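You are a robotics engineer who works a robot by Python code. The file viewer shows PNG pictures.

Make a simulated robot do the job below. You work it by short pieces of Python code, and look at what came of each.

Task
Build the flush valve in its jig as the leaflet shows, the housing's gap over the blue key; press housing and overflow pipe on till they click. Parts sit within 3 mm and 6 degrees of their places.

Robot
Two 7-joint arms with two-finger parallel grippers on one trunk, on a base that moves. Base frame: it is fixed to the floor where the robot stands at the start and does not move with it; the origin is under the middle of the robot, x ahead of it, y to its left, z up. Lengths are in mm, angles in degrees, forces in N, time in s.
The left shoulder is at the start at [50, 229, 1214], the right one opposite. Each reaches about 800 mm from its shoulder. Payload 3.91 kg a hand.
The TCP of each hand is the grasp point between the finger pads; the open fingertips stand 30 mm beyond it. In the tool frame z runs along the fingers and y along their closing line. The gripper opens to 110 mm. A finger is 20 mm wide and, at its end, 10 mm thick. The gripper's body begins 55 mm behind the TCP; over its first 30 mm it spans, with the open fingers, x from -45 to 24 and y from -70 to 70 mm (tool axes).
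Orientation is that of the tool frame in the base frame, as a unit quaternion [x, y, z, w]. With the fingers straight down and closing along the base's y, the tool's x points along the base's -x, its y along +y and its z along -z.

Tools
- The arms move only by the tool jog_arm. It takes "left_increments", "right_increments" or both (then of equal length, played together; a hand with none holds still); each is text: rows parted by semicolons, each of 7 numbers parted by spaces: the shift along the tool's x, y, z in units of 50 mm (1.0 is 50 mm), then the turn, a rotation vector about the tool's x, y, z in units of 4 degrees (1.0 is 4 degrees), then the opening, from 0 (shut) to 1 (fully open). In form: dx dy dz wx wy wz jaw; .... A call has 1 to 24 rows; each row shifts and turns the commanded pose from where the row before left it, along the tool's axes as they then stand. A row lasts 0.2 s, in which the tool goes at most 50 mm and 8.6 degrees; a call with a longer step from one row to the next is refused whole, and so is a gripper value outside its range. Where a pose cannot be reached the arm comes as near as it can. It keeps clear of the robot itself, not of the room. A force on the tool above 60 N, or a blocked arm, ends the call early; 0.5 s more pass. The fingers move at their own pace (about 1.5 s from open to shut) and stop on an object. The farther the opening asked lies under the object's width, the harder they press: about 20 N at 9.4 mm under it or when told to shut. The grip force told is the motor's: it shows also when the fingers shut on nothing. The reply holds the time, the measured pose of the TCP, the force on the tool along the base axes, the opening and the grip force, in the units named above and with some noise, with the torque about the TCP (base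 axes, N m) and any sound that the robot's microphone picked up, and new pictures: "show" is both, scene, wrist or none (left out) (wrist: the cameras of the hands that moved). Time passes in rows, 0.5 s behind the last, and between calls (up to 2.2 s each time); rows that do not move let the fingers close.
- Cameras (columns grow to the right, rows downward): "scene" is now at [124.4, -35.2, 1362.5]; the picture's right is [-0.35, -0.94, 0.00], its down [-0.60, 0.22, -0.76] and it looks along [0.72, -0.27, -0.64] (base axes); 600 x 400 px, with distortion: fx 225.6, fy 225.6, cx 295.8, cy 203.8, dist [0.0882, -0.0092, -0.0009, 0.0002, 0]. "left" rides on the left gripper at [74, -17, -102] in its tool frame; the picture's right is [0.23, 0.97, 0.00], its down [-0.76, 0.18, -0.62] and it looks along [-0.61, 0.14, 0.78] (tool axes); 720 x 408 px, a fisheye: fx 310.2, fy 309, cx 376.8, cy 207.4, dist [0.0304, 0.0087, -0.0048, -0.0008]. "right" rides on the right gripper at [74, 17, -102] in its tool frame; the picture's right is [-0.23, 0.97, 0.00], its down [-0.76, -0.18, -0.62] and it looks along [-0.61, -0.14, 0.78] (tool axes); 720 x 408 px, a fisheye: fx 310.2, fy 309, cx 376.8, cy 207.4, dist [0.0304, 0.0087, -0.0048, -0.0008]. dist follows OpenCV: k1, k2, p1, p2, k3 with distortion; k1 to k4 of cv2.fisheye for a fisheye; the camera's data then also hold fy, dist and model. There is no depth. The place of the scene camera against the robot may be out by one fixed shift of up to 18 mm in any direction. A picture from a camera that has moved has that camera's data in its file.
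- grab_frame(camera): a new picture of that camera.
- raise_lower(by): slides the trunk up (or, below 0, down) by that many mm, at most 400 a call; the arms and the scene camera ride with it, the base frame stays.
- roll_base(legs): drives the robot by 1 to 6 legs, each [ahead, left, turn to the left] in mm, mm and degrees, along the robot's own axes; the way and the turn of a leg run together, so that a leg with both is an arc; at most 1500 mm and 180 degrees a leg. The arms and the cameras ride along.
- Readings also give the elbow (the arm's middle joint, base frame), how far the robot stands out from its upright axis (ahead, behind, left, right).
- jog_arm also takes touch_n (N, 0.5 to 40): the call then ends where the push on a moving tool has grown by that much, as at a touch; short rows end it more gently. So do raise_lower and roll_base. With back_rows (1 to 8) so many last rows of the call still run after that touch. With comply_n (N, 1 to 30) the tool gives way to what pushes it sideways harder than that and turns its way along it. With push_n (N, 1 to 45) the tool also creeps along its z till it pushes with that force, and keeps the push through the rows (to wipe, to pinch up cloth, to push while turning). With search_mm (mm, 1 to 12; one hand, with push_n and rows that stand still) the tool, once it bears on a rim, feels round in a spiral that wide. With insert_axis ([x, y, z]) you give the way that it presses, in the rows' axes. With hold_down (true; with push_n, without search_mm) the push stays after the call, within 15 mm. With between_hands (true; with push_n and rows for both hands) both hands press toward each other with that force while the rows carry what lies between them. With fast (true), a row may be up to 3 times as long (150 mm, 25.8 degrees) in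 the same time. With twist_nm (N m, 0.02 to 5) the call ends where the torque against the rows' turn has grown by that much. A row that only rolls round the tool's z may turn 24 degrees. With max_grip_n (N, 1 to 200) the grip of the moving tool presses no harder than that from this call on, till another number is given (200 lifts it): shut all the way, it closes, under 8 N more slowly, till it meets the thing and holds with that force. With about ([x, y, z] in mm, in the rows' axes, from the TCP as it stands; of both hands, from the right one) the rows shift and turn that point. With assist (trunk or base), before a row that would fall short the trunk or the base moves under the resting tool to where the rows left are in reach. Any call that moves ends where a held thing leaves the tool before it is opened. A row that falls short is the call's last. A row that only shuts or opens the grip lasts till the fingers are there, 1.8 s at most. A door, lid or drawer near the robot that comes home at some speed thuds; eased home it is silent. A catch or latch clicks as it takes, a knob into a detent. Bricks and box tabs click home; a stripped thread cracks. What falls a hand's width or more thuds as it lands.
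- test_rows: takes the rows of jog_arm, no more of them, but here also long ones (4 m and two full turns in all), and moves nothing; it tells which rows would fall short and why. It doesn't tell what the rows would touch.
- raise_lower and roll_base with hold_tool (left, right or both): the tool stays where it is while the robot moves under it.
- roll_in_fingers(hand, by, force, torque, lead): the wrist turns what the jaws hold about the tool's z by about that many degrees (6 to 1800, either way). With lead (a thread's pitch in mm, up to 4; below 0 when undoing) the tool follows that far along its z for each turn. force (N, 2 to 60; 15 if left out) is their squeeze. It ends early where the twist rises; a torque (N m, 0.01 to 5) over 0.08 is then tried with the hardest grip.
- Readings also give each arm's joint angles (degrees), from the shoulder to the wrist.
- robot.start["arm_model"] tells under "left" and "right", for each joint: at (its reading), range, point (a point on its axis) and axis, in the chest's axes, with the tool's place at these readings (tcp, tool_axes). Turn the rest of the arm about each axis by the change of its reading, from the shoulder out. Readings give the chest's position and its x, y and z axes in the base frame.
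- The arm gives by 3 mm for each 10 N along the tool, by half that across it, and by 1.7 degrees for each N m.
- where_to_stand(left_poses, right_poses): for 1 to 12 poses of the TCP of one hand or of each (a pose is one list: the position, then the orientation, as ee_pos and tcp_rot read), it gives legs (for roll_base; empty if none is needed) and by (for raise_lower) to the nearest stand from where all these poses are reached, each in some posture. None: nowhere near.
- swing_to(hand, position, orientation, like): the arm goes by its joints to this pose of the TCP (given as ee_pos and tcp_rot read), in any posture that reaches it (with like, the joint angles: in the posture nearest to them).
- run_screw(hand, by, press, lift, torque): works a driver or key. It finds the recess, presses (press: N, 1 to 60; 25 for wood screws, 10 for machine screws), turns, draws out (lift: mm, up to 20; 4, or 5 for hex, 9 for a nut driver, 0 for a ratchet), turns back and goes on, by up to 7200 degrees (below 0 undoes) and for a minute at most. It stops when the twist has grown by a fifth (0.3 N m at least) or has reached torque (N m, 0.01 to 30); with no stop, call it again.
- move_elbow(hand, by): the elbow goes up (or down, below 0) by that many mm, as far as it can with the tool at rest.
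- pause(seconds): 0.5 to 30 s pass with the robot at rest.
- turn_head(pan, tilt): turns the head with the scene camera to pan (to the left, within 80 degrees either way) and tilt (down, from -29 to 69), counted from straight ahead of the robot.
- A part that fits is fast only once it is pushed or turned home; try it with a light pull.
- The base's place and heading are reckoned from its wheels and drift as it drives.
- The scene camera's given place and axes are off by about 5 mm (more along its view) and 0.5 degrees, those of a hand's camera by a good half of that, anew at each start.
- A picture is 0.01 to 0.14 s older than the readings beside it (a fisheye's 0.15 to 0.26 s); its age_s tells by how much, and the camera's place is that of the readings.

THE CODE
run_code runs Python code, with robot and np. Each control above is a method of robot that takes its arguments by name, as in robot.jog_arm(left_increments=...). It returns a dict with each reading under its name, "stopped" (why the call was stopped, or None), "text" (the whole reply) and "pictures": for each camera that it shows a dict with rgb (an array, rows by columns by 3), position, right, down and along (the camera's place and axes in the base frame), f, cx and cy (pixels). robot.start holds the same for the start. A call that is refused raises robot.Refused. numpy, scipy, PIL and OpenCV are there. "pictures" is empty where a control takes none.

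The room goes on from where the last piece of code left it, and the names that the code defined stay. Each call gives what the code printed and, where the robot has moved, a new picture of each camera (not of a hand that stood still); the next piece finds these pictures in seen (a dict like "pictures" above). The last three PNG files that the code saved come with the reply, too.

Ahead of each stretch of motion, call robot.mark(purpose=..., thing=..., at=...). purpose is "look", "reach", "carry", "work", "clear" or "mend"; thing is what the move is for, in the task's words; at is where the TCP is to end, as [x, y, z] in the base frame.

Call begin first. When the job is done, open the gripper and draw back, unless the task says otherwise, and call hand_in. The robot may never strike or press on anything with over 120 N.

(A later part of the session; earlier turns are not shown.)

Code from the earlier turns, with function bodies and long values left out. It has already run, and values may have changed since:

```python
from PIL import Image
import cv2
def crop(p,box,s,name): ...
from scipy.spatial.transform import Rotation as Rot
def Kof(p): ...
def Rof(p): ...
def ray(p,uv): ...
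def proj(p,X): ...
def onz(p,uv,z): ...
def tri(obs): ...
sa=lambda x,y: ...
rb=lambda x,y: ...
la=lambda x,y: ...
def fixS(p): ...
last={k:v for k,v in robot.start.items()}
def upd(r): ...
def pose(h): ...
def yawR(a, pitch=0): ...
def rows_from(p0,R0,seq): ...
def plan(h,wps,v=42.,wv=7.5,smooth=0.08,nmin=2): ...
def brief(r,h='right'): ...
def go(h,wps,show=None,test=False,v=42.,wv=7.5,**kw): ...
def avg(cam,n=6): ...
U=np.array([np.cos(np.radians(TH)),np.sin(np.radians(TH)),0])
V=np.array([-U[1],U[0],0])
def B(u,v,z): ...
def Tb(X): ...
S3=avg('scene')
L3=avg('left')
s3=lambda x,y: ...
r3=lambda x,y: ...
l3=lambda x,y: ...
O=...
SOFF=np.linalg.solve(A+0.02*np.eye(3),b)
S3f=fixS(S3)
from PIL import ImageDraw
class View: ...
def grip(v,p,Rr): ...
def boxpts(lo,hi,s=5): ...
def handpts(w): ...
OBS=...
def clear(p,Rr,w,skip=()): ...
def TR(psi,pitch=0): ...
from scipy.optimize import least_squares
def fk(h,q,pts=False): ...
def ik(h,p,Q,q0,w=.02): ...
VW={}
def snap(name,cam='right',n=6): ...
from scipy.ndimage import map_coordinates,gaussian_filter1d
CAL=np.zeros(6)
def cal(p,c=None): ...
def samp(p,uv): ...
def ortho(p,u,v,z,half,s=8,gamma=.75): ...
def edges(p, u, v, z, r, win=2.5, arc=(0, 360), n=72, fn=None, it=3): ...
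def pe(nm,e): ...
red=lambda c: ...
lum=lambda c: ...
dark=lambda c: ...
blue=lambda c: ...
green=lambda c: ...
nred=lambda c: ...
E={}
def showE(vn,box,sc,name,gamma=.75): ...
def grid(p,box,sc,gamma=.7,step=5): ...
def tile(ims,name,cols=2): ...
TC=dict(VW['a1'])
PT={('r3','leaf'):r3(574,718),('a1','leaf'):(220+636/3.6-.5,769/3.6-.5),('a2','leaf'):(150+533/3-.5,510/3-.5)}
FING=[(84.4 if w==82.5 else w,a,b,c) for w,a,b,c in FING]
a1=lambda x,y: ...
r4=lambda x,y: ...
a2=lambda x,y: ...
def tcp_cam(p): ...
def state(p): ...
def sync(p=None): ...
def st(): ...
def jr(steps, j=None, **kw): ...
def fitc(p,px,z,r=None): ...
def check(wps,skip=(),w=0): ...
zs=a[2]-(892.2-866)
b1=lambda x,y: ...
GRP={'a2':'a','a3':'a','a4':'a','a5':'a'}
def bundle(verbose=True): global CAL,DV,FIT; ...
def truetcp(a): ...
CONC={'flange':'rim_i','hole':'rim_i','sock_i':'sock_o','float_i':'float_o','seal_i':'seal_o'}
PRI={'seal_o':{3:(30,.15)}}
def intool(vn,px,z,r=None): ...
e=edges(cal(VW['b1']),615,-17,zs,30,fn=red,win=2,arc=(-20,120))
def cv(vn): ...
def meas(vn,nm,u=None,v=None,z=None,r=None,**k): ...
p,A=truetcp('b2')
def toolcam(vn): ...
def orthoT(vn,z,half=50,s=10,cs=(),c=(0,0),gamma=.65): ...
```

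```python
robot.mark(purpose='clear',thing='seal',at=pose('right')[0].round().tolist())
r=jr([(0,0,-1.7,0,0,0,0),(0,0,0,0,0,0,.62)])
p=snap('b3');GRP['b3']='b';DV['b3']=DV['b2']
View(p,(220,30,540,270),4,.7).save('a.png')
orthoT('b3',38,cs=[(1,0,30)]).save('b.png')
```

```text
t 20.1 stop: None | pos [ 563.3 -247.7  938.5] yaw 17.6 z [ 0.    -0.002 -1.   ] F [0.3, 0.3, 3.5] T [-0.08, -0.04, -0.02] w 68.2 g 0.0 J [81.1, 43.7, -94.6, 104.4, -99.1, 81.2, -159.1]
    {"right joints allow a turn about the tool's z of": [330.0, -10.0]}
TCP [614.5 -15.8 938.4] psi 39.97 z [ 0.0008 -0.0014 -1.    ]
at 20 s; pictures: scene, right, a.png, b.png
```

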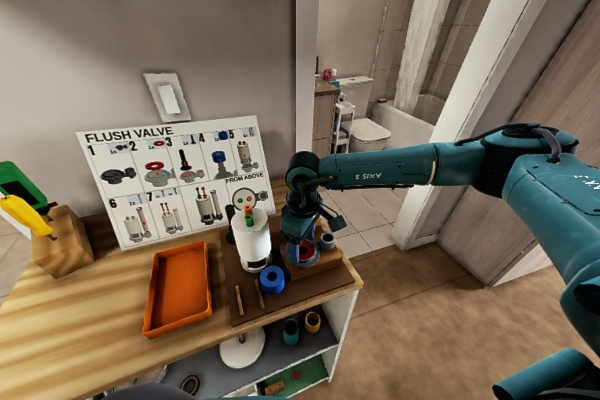

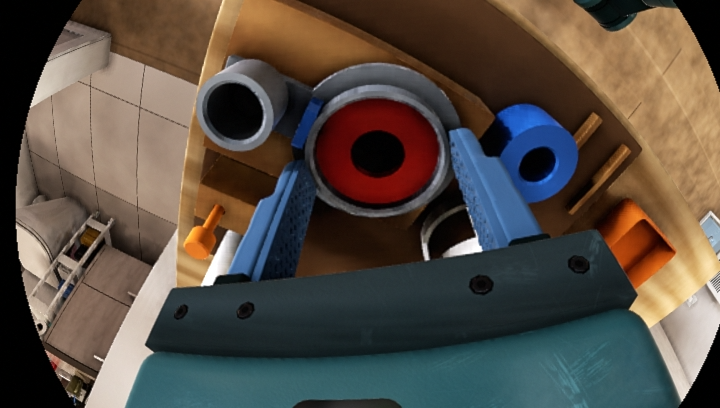

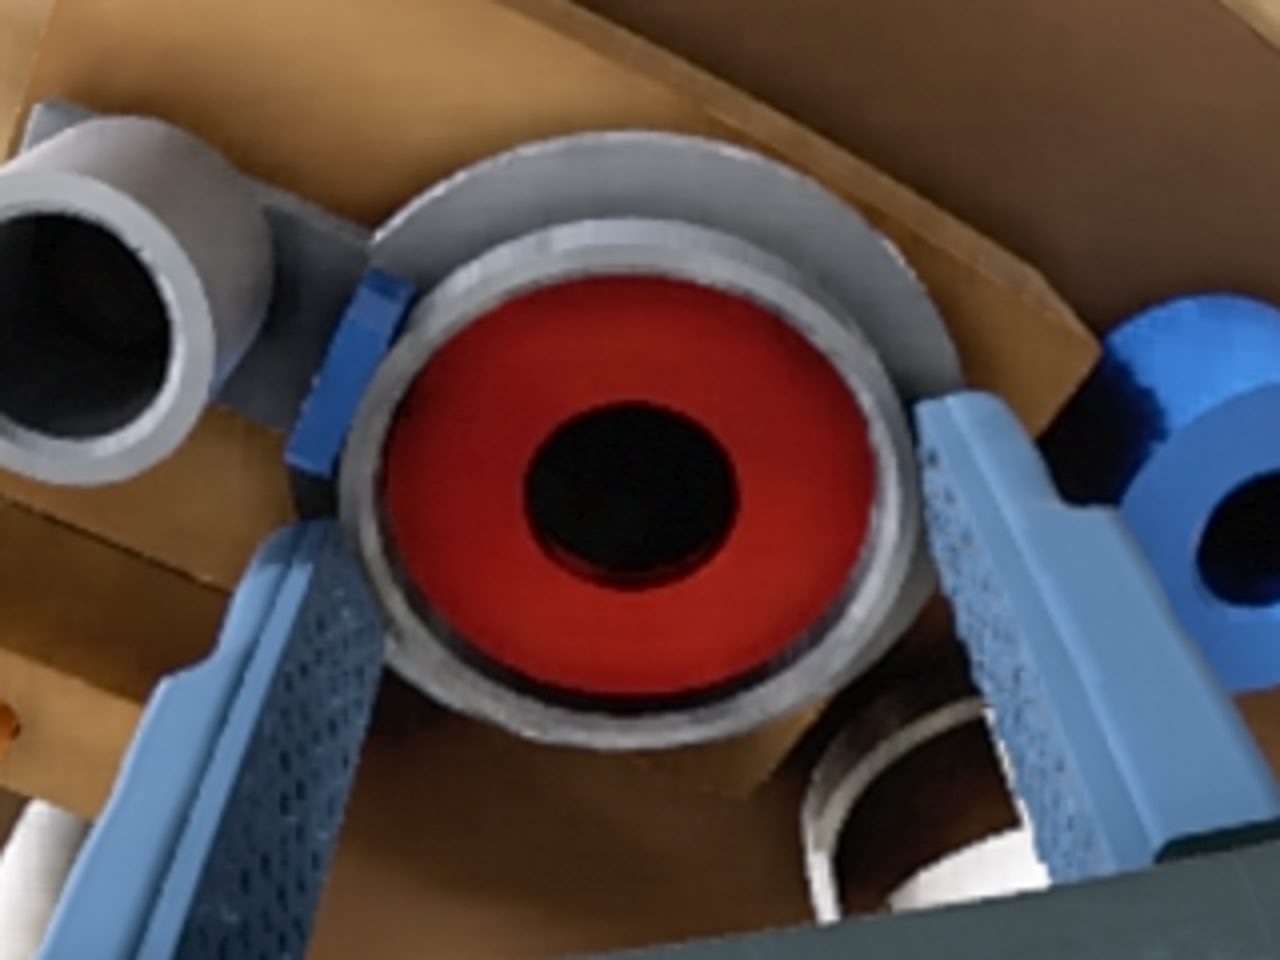

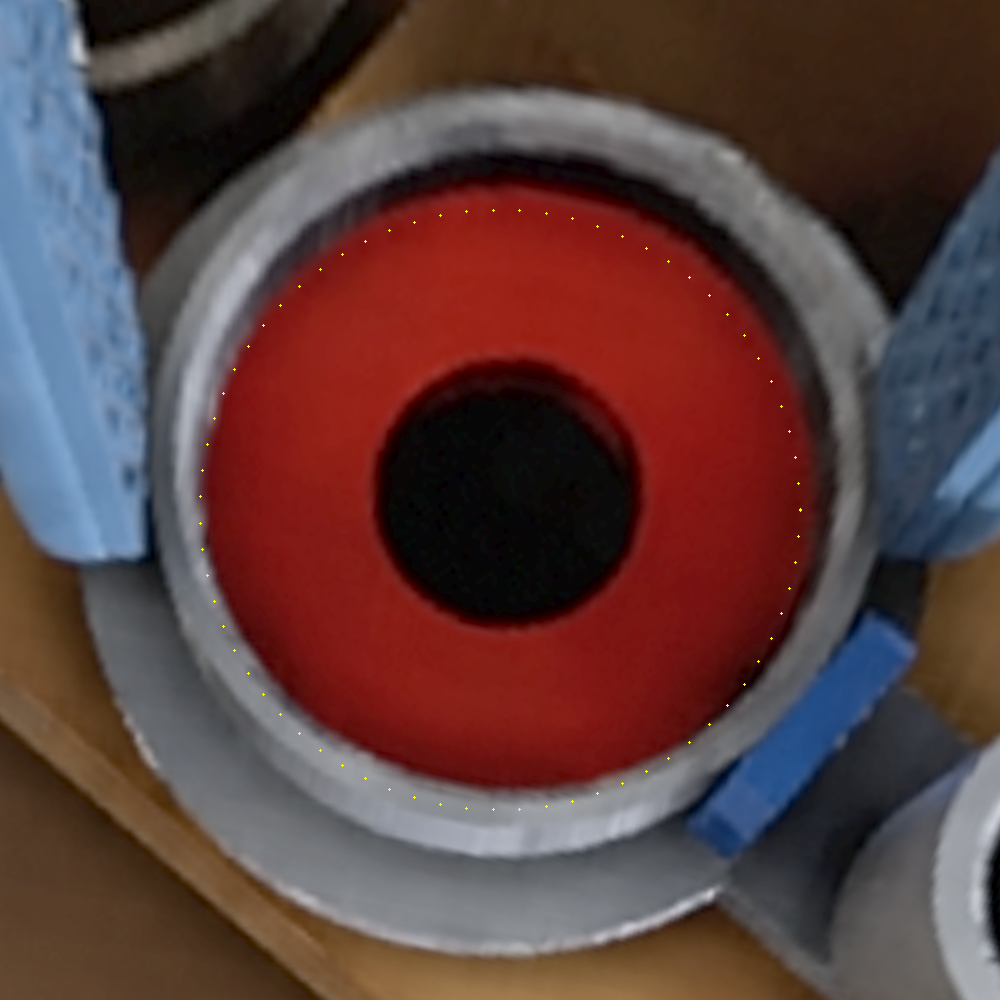

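```python
E.pop(('b2','rim_i'));E.pop(('b1','rim_i'))
e=meas('b3','sealp_i',615,-17.5,905,13,fn=nred,win=2.5)
print([ (z,intool('b3',e['px'],z)) for z in (33,35,37)])
# scene shift from the fitted points
A_=np.zeros((3,3));b_=np.zeros(3)
for X,s in [(B(*FIT['sock_o'][:3]),O['socket'][0]),(B(*FIT['float_o'][:3]),O['float'][0]),(B(*FIT['seal_o'][:3]),O['seal'][0]),(B(796.3,-119.3,856),O['matBR'][0])]:
    d=ray(S3,s);M=np.eye(3)-np.outer(d,d);A_+=M;b_+=M@(X-S3f['position'])
SOFF=SOFF+np.linalg.solve(A_+.3*np.eye(3),b_);S3f=fixS(S3);print(SOFF)
def onaxis(p,uv,u,v):
    d=ray(p,uv);o=p['position'];t=((B(u,v,0)-o)[:2]@d[:2])/(d[:2]@d[:2]);return Tb(o+t*d)
print('stem top',onaxis(S3f,s3(357,570),756,124.5),'pipe top',onaxis(S3f,s3(686,391),758,-74.5))
for k in ('gtube','otube'): print(k,Tb(tri([(S3f,O[k][0]),(L3,O[k][2])])[0]))
print('collar',onaxis(cv('a2'),a2(1212,505),756,124.5))
W=[(B(616,-16,1010),TR(38),.6),(B(670,10,1085),TR(20),.55),(B(750,115,1085),TR(-20),.5),(B(757,125,1030),TR(-25),.5)]
check(W)
```

```text
b3 sealp_i u 614.64 v -17.44 r 13.11 z 905.0 n 72 rms 0.09
[(33, array([ 2.01, -0.21, 12.85])), (35, array([ 0.95, -0.46, 13.04])), (37, array([-0.11, -0.71, 13.24]))]
[-10.83979267  -4.16227262 -16.93877387]
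stem top [756.  124.8 972.1] pipe top [ 758.3  -73.8 1044.3]
gtube [ 652.7   91.5 1022.2]
otube [ 681.8   87.6 1022.8]
collar [753.2 125.7 892. ]
{'pipe': 52, 'housing': 18, 'tubes': 22, 'stem': 18, 'grod': 40, 'orod': 55, 'sock': 17, 'float': 29, 'leaf': 78} 12 every row is in reach
at 20 s; pictures: scene
```

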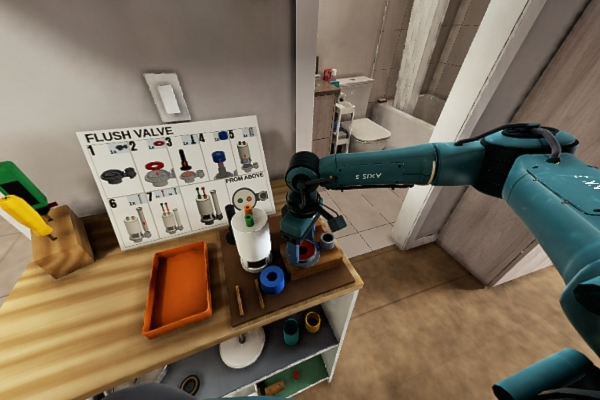

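```python
OBS['stem']=(757,125,12,978)
W[-1]=(B(757,125,1018),TR(-25),.5)
robot.mark(purpose='reach',thing='stem',at=B(757,125,970).round().tolist())
r=go('right',W);st()
p=snap('c1')
View(p,(200,0,560,270),3.6,.55).save('a.png')
tile([orthoT('c1',45,40,8,cs=[(0,0,11)],gamma=.45),orthoT('c1',153,40,8,cs=[(0,0,29)],gamma=.45)],'b.png')
```

```text
t 23.3 stop: None | pos [ 749.  -171.1 1016.4] yaw -47.3 z [-0.001 -0.002 -1.   ] F [0.1, 0.0, -0.3] T [0.0, -0.02, 0.01] w 56.4 g 0.1 J [89.4, 4.8, -91.0, 50.8, -89.9, 88.9, -109.8]
    {"right joints allow a turn about the tool's z of": [280.0, -60.0]}
TCP [ 758.   125.3 1017.1] psi -24.96 z [ 0.0006 -0.0027 -1.    ]
at 23 s; pictures: scene, right, a.png, b.png
```

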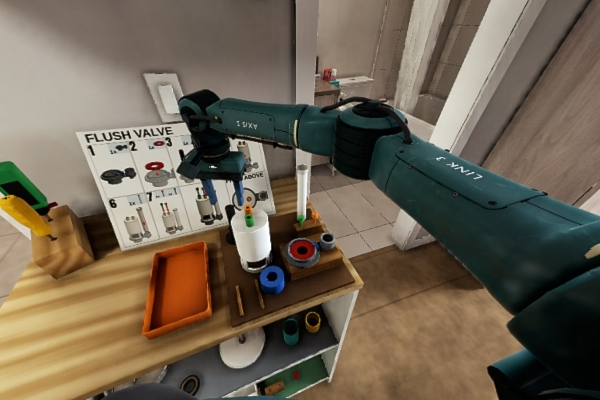

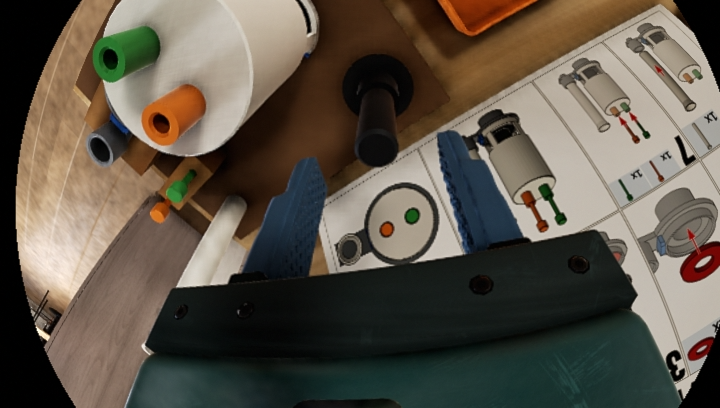

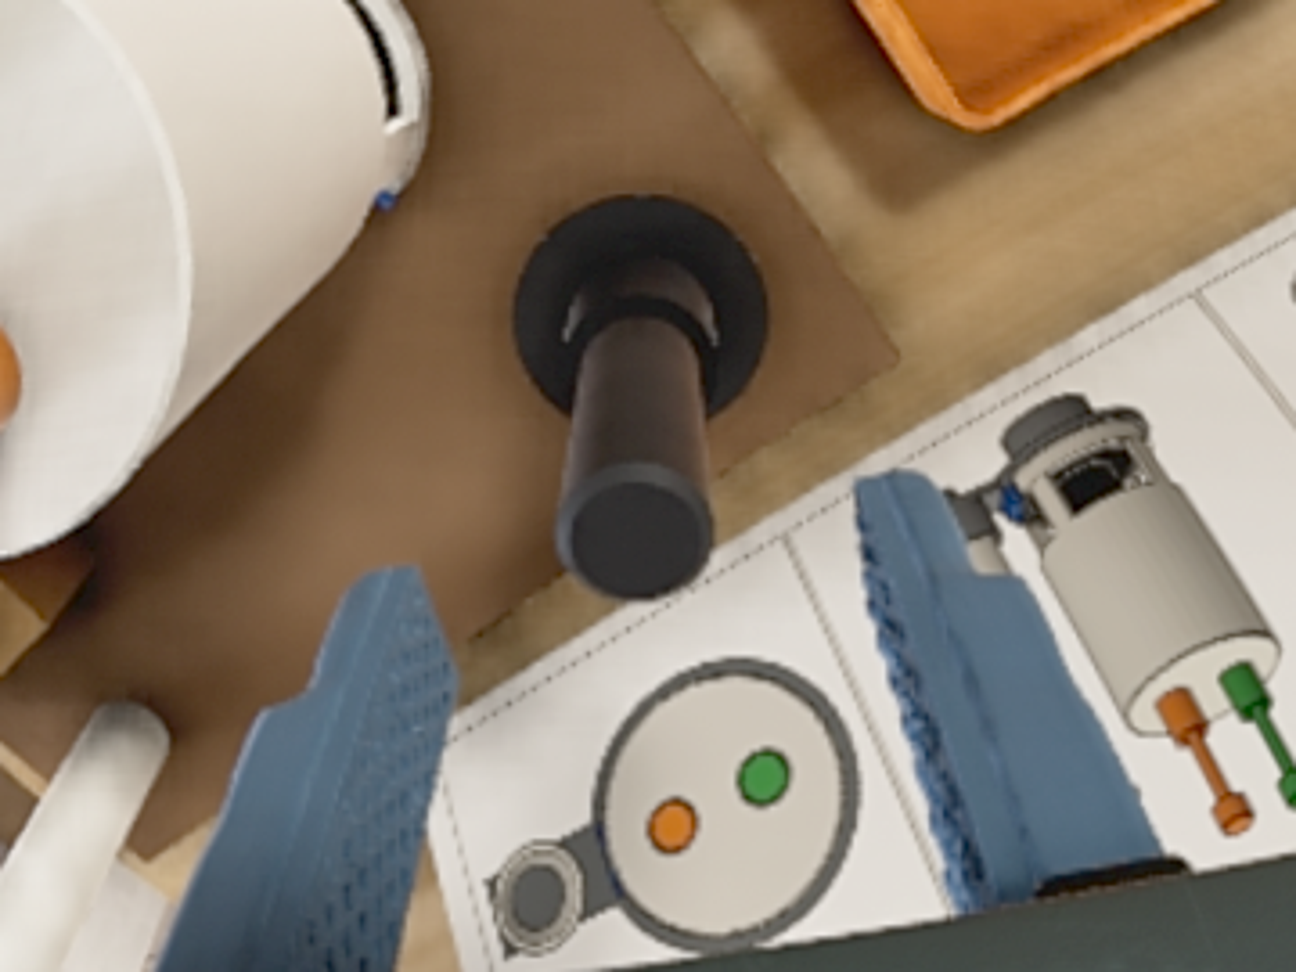

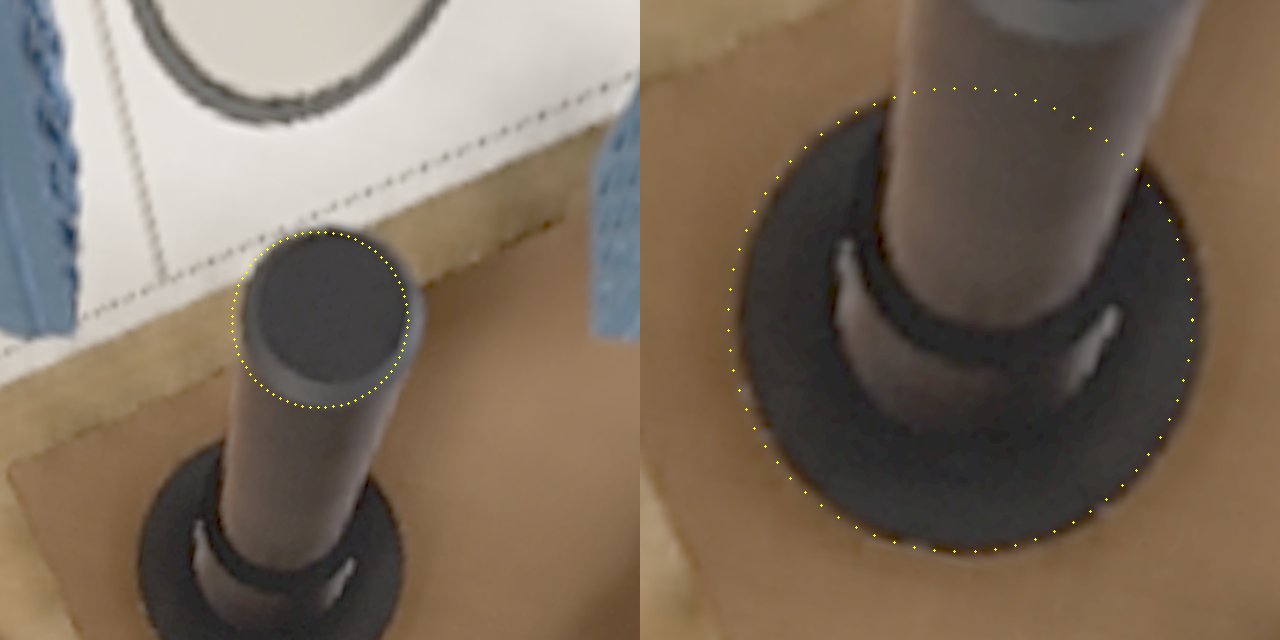

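```python
View(VW['c1'],(440,0,720,300),4,.9).im.rotate(180).save('c.png')
def edT(vn,x,y,z,r,win=2.5,arc=(0,360),n=72,fn=None,it=3,fixr=False):
    # circle in the tool frame; arc: 0=+x (camera side), 90=+y
    p=toolcam(vn)
    for k in range(it):
        out=[]
        for a in np.radians(np.linspace(arc[0],arc[1],n,endpoint=False)):
            rs=np.linspace(r-win,r+win,41);uv=proj(p,np.c_[x+rs*np.cos(a),y+rs*np.sin(a),0*rs+z])
            if uv.min()<1: continue
            c=samp(p,uv);sg=max(.6,.55/(np.linalg.norm(uv[-1]-uv[0])/40))
            g=np.linalg.norm(gaussian_filter1d(c,sg,axis=0,order=1,mode='nearest'),axis=1) if fn is None else -gaussian_filter1d(fn(c),sg,order=1,mode='nearest')
            i=int(np.argmax(g))
            if 0<i<40 and g[i]>0:
                d=.5*(g[i-1]-g[i+1])/(g[i-1]-2*g[i]+g[i+1]-1e-9);out.append(uv[i]+d*(uv[i+1]-uv[i]))
        out=np.array(out);X=onz(p,out,z)
        s=least_squares(lambda q:np.hypot(X[:,0]-q[0],X[:,1]-q[1])-(r if fixr else q[2]),[x,y,r],loss='cauchy',f_scale=.25);x,y,r=s.x
    ok=np.abs(s.fun)<.6;print(vn,'tool circle x %.2f y %.2f z %.1f r %.2f n %d rms %.2f'%(x,y,z,r,ok.sum(),np.std(s.fun[ok])));return np.array([x,y,z,r]),out[ok]
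edT('c1',0,-1.5,153,29,arc=(-120,140),fn=dark)
r=jr([(0,-.5,10),(0,-.6,18),(0,-.4,16),(0,0,8)],j=.36)
p=snap('c2');edT('c2',0,0,101,29,arc=(-120,140),fn=dark)
tile([orthoT('c2',-9,40,8,cs=[(0,0,11)],gamma=.45),orthoT('c2',101,40,8,cs=[(0,0,29)],gamma=.45)],'b.png')
```

```text
c1 tool circle x -0.15 y -1.36 z 153.0 r 29.51 n 71 rms 0.20
t 24.5 stop: None | pos [ 747.  -173.5  963.1] yaw -47.3 z [-0.001 -0.002 -1.   ] F [-0.4, -0.4, -0.7] T [-0.03, 0.01, -0.01] w 41.1 g 0.0 J [84.6, 4.6, -92.9, 49.8, -92.1, 84.0, -110.4]
    {"right joints allow a turn about the tool's z of": [280.0, -60.0]}
TCP [756.9 124.2 964.8] psi -24.94 z [-0.0003 -0.0016 -1.    ]
c2 tool circle x 0.79 y 0.62 z 101.0 r 29.63 n 70 rms 0.22
at 24 s; pictures: scene, right, c.png, b.png
```

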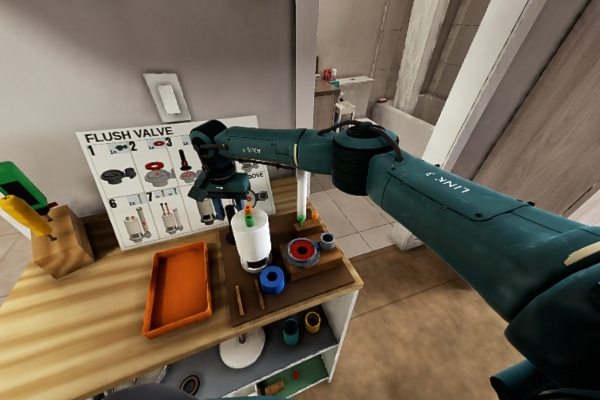

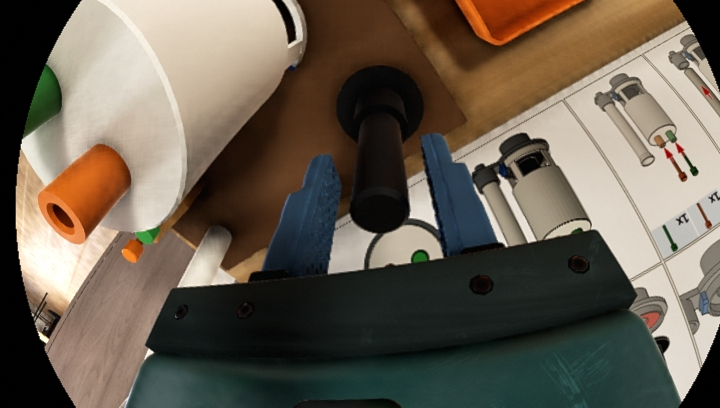

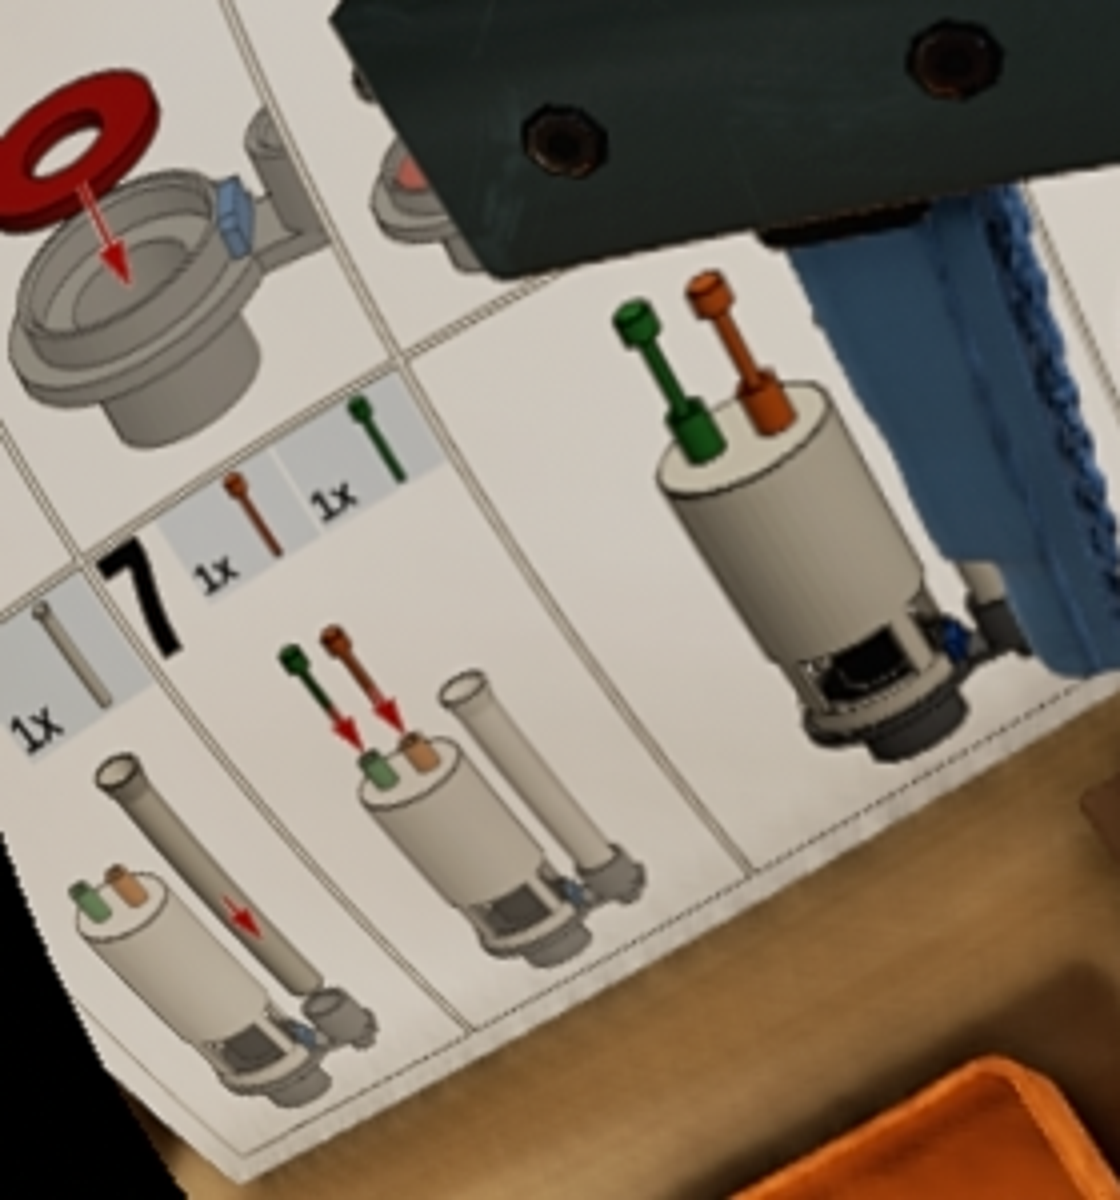

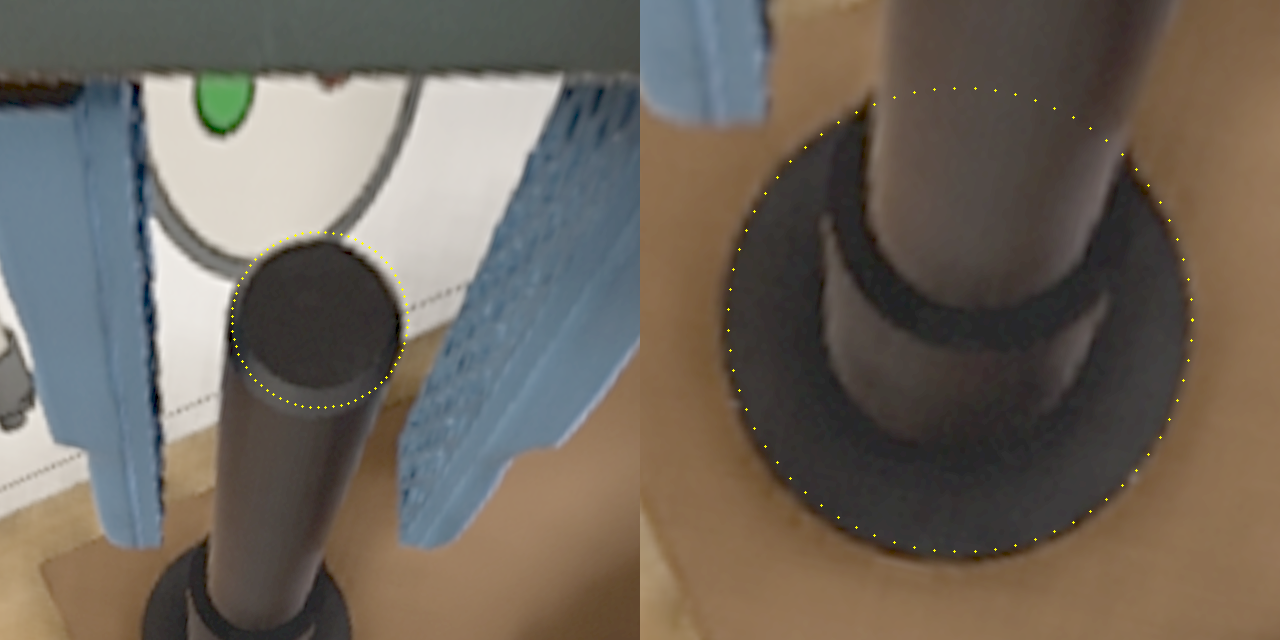

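```python
r=jr([(0,0,0)],j=0,max_grip_n=20)
p=snap('c3');edT('c3',0,0,101,29,arc=(-110,130),fn=dark)
W=[(B(759,122,1010),TR(-25)),(B(757,50,1055),TR(-17)),(B(700,-5,1065),TR(-8)),(B(625,-17,1060),TR(0)),(B(613.5,-17.3,1026),TR(0))]
ok=check(W,skip=('stem',),w=22)
if ok>5 and 18<last['right_gripper_width']<25:
    robot.mark(purpose='carry',thing='stem',at=B(614,-17.4,1007).round().tolist())
    r=go('right',W,v=36);st()
    p=snap('d1');GRP['d1']='d'
    View(p,(250,0,520,220),4.5,.6).save('a.png')
    tile([orthoT('d1',101,45,7,cs=[(0,0,29.5)],gamma=.5),orthoT('d1',118,45,7,cs=[(0,0,34)],gamma=.5)],'b.png')
```

```text
t 25.2 stop: None | pos [ 746.9 -173.6  962.9] yaw -47.3 z [-0.001 -0.002 -1.   ] F [-0.5, 0.0, 0.1] T [-0.05, 0.01, -0.01] w 22.0 g 19.9 J [84.6, 4.6, -92.9, 49.8, -92.1, 84.0, -110.4]
    {'left_mean force': [-0.12, 0.06, 0.25], 'right_mean force': [0.06, -0.33, -0.12], "right joints allow a turn about the tool's z of": [280.0, -60.0]}
TCP [757.  124.  964.6] psi -24.95 z [-0.0004 -0.0017 -1.    ]
c3 tool circle x 0.16 y -0.46 z 101.0 r 29.80 n 70 rms 0.22
{'pipe': 54, 'housing': 17, 'tubes': 26, 'grod': 95, 'orod': 105, 'sock': 77, 'float': 110, 'leaf': 58} 9 every row is in reach
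t 27.7 stop: None | pos [ 558.5 -250.9 1024.1] yaw -22.4 z [ 0.002 -0.    -1.   ] F [-1.0, 0.1, -0.9] T [-0.04, -0.01, -0.02] w 22.1 g 20.3 J [90.7, 45.6, -91.0, 107.6, -89.9, 89.2, -118.8]
    {"right joints allow a turn about the tool's z of": [290.0, -50.0]}
TCP [ 613.   -19.4 1025.6] psi 0.03 z [ 0.0031  0.0005 -1.    ]
at 28 s; pictures: scene, right, a.png, b.png
```

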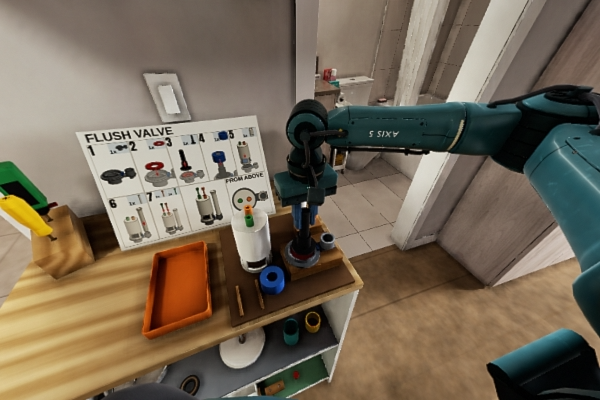

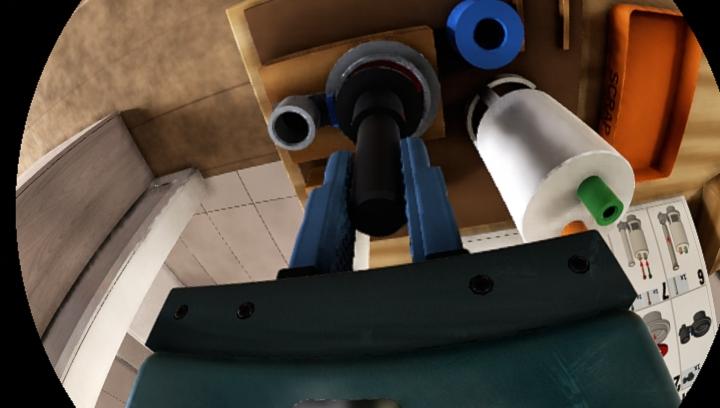

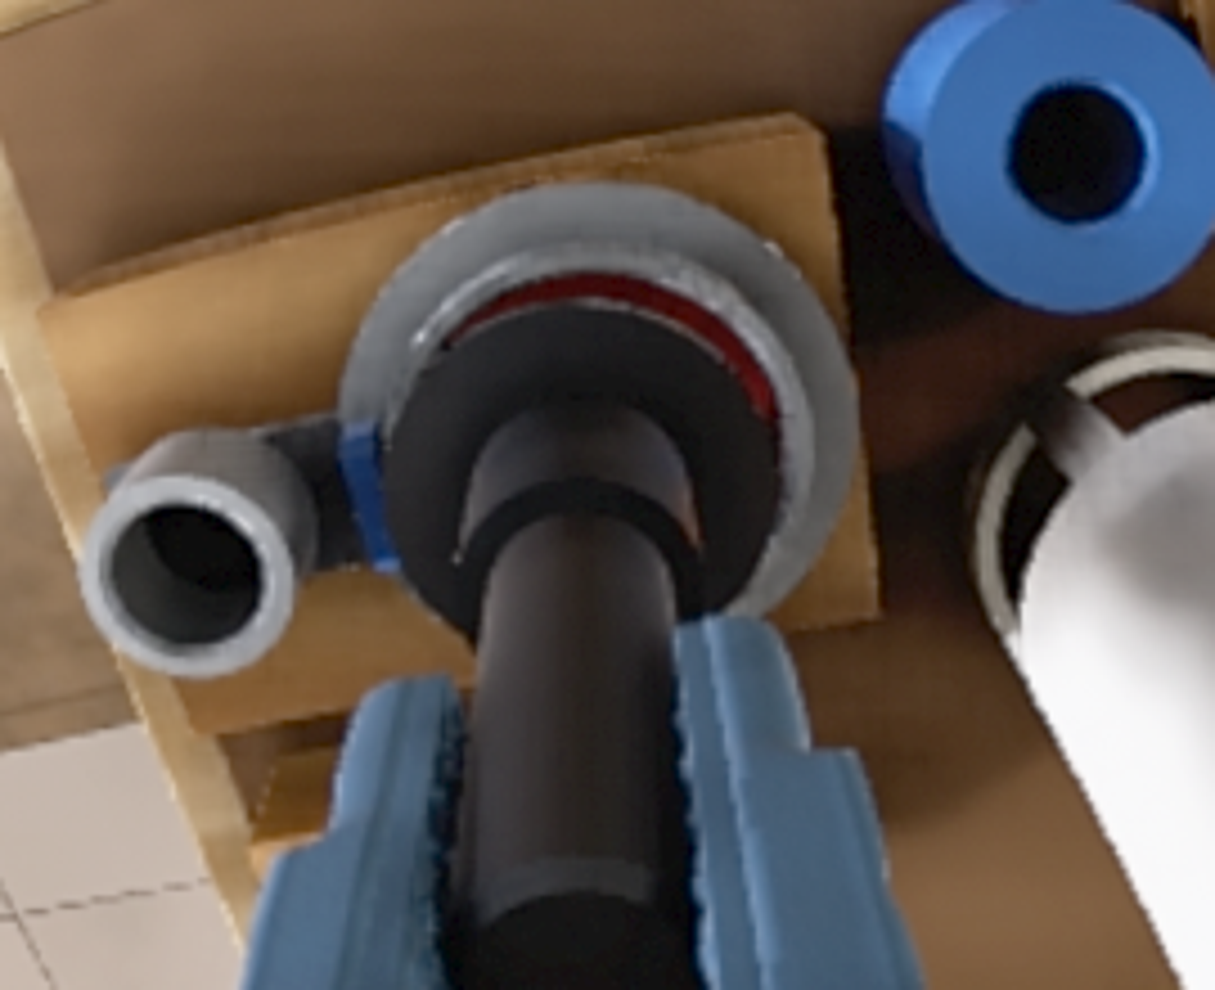

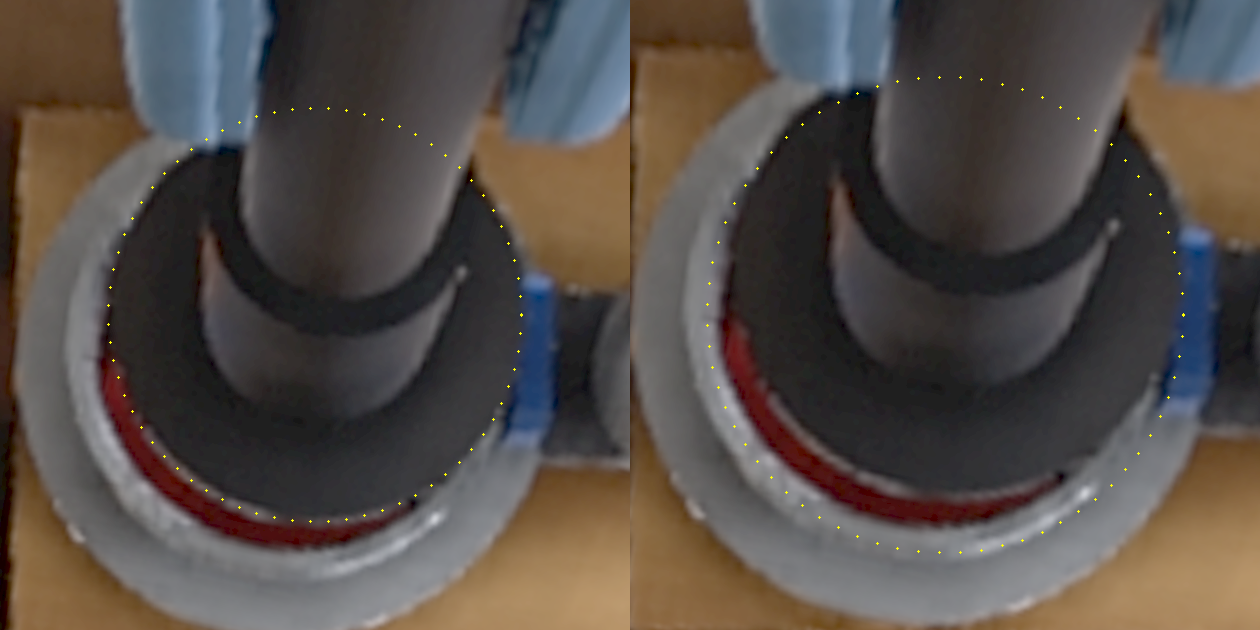

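```python
meas('d1','sock_o',fn=blue,arc=(-90,90),win=3)
meas('d1','sock_i',fn=dark,win=3)
meas('d1','float_o',fn=blue,win=3,arc=(-30,110))
meas('d1','flange',fn=blue,win=3,arc=(60,250))
bundle()
p,A=truetcp('d1');print('base in tool',A.inv().apply(B(*FIT['flange'][:2],909)-p))
edT('d1',0,0,101,29.5,arc=(-110,130),fn=dark,win=1.5)
showE('d1',(250,0,530,170),4.5,'a.png')
```

```text
d1 sock_o u 612.89 v -83.98 r 18.05 z 922.1 n 72 rms 0.10
d1 sock_i u 613.38 v -84.43 r 12.98 z 920.4 n 52 rms 0.13
d1 float_o u 580.47 v 70.61 r 26.74 z 892.1 n 72 rms 0.10
d1 flange u 615.10 v -17.27 r 44.02 z 893.5 n 70 rms 0.22
cost 74.9 CAL [-0.39 -0.77  4.13  0.15 -0.04 -0.69  9.61 29.57  0.31] [0.53 0.57 0.87 0.18 0.18 0.11 0.13 0.49 0.26] cam in tool [ 71.87  16.18 -98.29]
flange [615.38 -17.25 893.2   44.46] [1.33 1.09 2.25 0.33]
float_i [580.56  70.91 889.7   12.09] [1.29 1.44 2.47 0.13]
float_o [580.5   70.98 891.42  27.04] [1.3  1.44 2.49 0.3 ]
hole [615.16 -17.16 897.19  19.71] [1.33 1.1  2.23 0.19]
rim_i [615.24 -17.27 905.25  30.92] [1.33 1.09 2.19 0.25]
seal_i [763.63   7.57 864.56  12.89] [1.68 1.29 1.94 0.09]
seal_o [763.62   7.63 864.46  29.94] [1.67 1.3  1.89 0.13]
sock_i [613.84 -84.91 919.86  13.06] [1.31 1.1  2.08 0.12]
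sock_o [613.88 -84.82 921.26  18.  ] [1.31 1.1  2.07 0.16]
blk [714.3 -32.  892.3]
blk2 [ 684.  -104.8  890.7]
leaf [819.4 -10.1 850.5]
matBR [ 796.4 -119.1  855.9]
a1 true tcp [ 616.3  -25.  1089.5] minus told [-0.2  0.4 -1.5] z [-0.0046 -0.0014] told [ 0.0009 -0.0006]
a2 true tcp [766.5  15.8 947.6] minus told [-1.1 -0.2 -1. ] z [-0.0056 -0.0044] told [-0.0021 -0.003 ]
a3 true tcp [763.6  11.  902.4] minus told [-0.4  0.7 -1.5] z [-0.0019  0.003 ] told [0.0013 0.0037]
a4 true tcp [763.4  10.1 889.8] minus told [-0.8 -0.6 -2.1] z [-0.003   0.0035] told [0.0006 0.0052]
b1 true tcp [617.  -17.  963.6] minus told [ 1.9 -0.2  3.3] z [ 0.0032 -0.0024] told [ 0.0026 -0.0054]
b2 true tcp [614.6 -17.1 940.4] minus told [ 0.3 -0.9  2. ] z [-0.0008 -0.    ] told [-0.0003 -0.0011]
b3 true tcp [615.6 -16.4 940.9] minus told [ 1.1 -0.5  2.5] z [0.0009 0.0006] told [ 0.0008 -0.0014]
d1 true tcp [ 612.7  -19.  1026.9] minus told [-0.4  0.4  1.3] z [ 0.0028 -0.0018] told [0.0031 0.0005]
r3 true tcp [ 475.6 -118.9 1169.5] minus told [-0.6 -0.7 -1.3] z [ 0.0016 -0.0015] told [0.0003 0.0008]
base in tool [ -2.3784916    1.99076589 117.8748232 ]
d1 tool circle x -0.87 y -0.46 z 101.0 r 29.65 n 55 rms 0.19
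at 28 s; pictures: a.png
```

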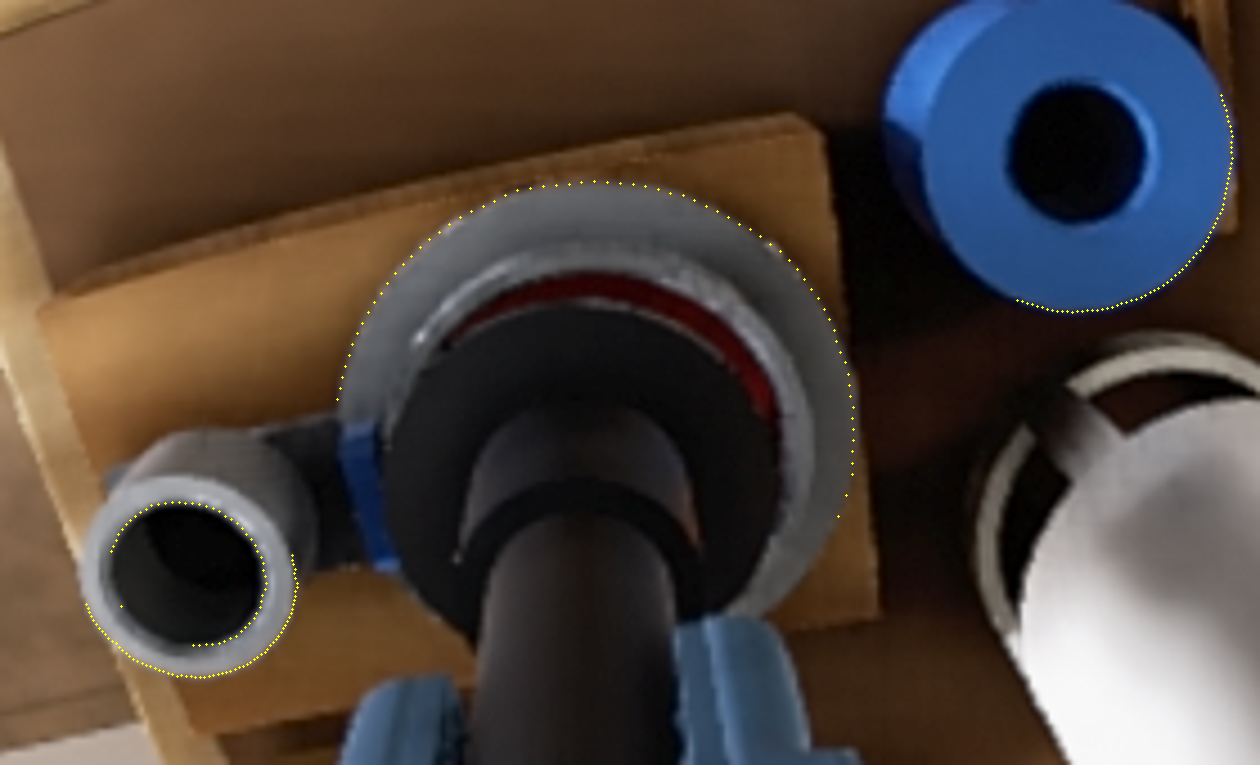

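```python
r=jr([(-.8,1.3,3),(-.7,1.2,4),(0,0,2)])
p=snap('d2');GRP['d2']='d';DV['d2']=DV['d1']
def locbase(vn,parts):
    # base centre in the tool frame from known circles, solving only a shift and yaw
    obs=[(edges(cv(vn),*FIT[n],**k),FIT[n]) for n,k in parts]
    def f(x):
        q=cv(vn);q['position']=q['position']+x[:3];res=[x[2:3]/1.]
        for e,c in obs:
            X=onz(q,e['px'],c[2]);res.append((np.hypot(X@U-c[0],X@V-c[1])-c[3])/(.1*np.sqrt(len(X))))
        return np.concatenate(res)
    s=least_squares(f,np.zeros(3));DV[vn]=DV[vn].copy();DV[vn][:3]+=Rof(VW[vn]).T@s.x
    p,A=truetcp(vn);print('shift',Tb(s.x),'cost %.1f'%s.cost,[(e['n'],round(e['rms'],2)) for e,c in obs],'true tcp',Tb(p),'base in tool',A.inv().apply(B(615.1,-17.25,910)-p).round(2));return p,A
PS=[('sock_o',dict(fn=blue,arc=(-90,60),win=2.5)),('flange',dict(fn=blue,win=2.5,arc=(70,245))),('float_o',dict(fn=blue,win=2.5,arc=(-30,110)))]
locbase('d2',PS)
edT('d2',0,0,101,29.5,arc=(-110,130),fn=dark,win=1.5)
orthoT('d2',106,50,10,cs=[(0,0,34)],gamma=.55).save('a.png')
```

```text
t 28.8 stop: None | pos [ 561.6 -248.9 1016. ] yaw -22.4 z [ 0.002 -0.    -1.   ] F [0.4, -0.3, -0.5] T [0.02, -0.01, 0.01] w 22.1 g 19.8 J [89.9, 45.0, -91.4, 107.2, -90.7, 88.4, -118.6]
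    {"right joints allow a turn about the tool's z of": [290.0, -50.0]}
TCP [ 613.   -16.3 1017.9] psi 0.09 z [ 0.0029  0.0026 -1.    ]
shift [ 0.7  0.2 -2. ] cost 9.2 [(72, 0.09), (68, 0.16), (72, 0.08)] true tcp [ 613.3  -15.8 1017.2] base in tool [ -1.52  -1.48 107.18]
d2 tool circle x -0.43 y 0.60 z 101.0 r 29.04 n 54 rms 0.28
at 29 s; pictures: scene, right, a.png
```

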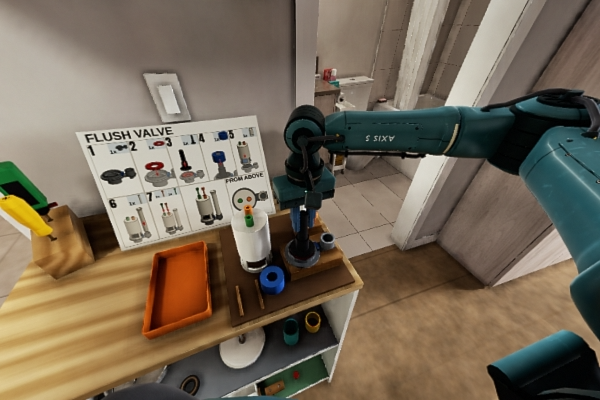

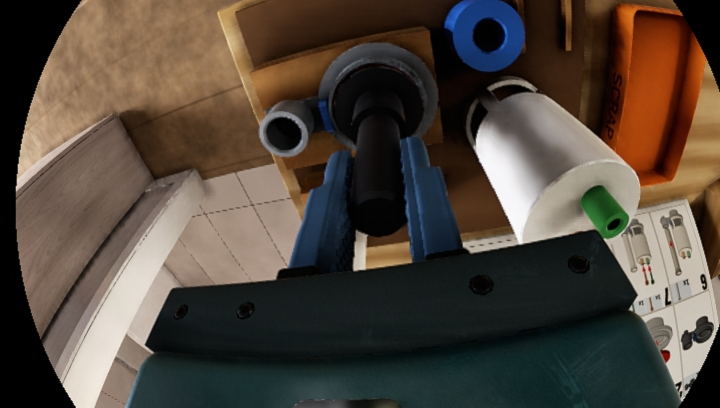

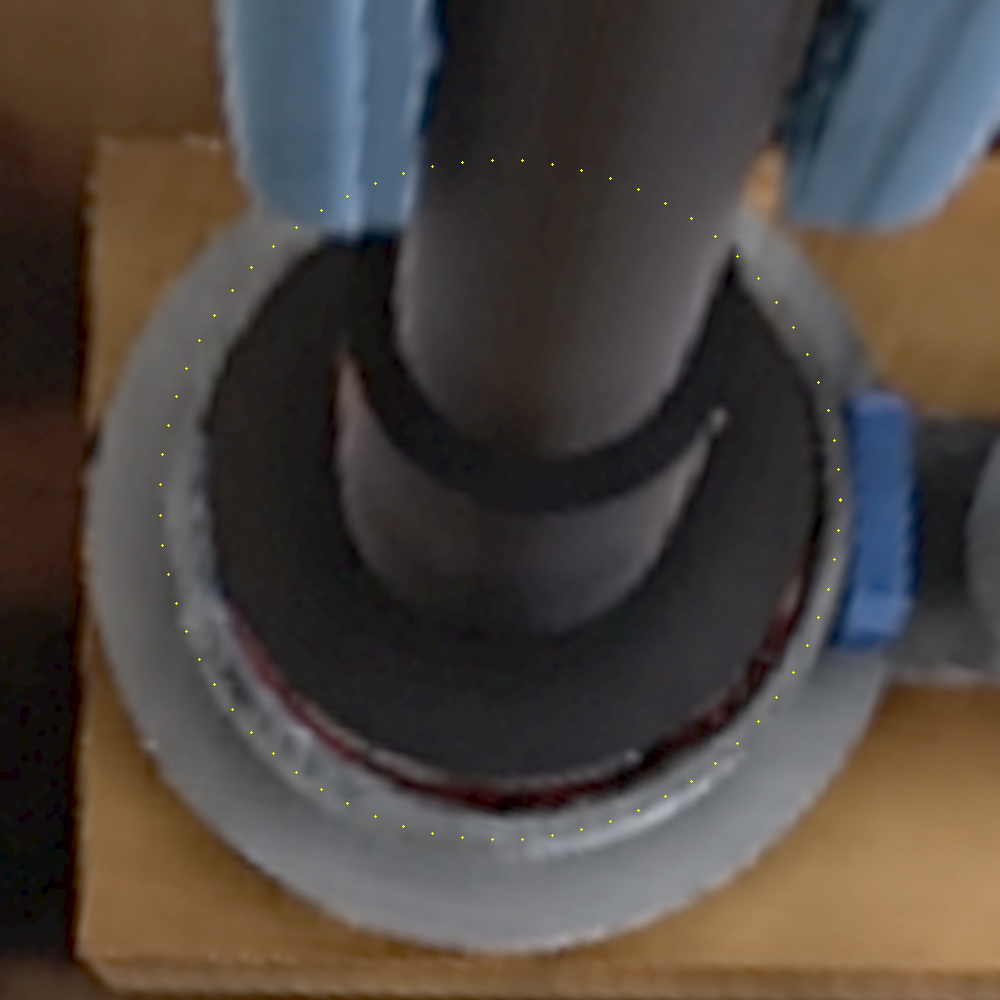

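```python
r=jr([(-.3,-.4,1.2),(-.2,-.3,1.2)]+[(0,0,1.2)]*10,touch_n=3)
p=snap('d3');GRP['d3']='d';DV['d3']=DV['d2'];locbase('d3',PS)
edT('d3',0,0,101,29.5,arc=(-110,130),fn=dark,win=1.5)
orthoT('d3',100,50,10,cs=[(0,0,34)],gamma=.55).save('a.png')
```

```text
t 31.5 stop: stopped in row 11 (right hand): the force on the tool changed by as much as was asked; the commanded pose now lies on the row's line, as far along as the tool got | pos [ 563.2 -249.6 1005.2] yaw -22.4 z [ 0.002 -0.    -1.   ] F [-0.1, -0.7, 0.1] T [0.01, 0.01, 0.04] w 22.1 g 20.0 J [88.7, 44.8, -92.0, 106.7, -91.9, 87.3, -118.9]
    {"right joints allow a turn about the tool's z of": [290.0, -50.0], 'stopped in row 11 (right hand)': "the force on the tool changed by as much as was asked; the commanded pose now lies on the row's line, as far along as the tool got"}
TCP [ 615.   -16.  1006.4] psi 0.05 z [ 0.0044  0.0009 -1.    ]
shift [-0.5 -1.1  0.1] cost 3.4 [(72, 0.08), (71, 0.21), (72, 0.08)] true tcp [ 614.8  -16.6 1005.8] base in tool [ 0.09 -0.55 95.8 ]
d3 tool circle x -0.48 y -0.38 z 101.0 r 32.70 n 61 rms 0.12
at 32 s; pictures: scene, right, a.png
```

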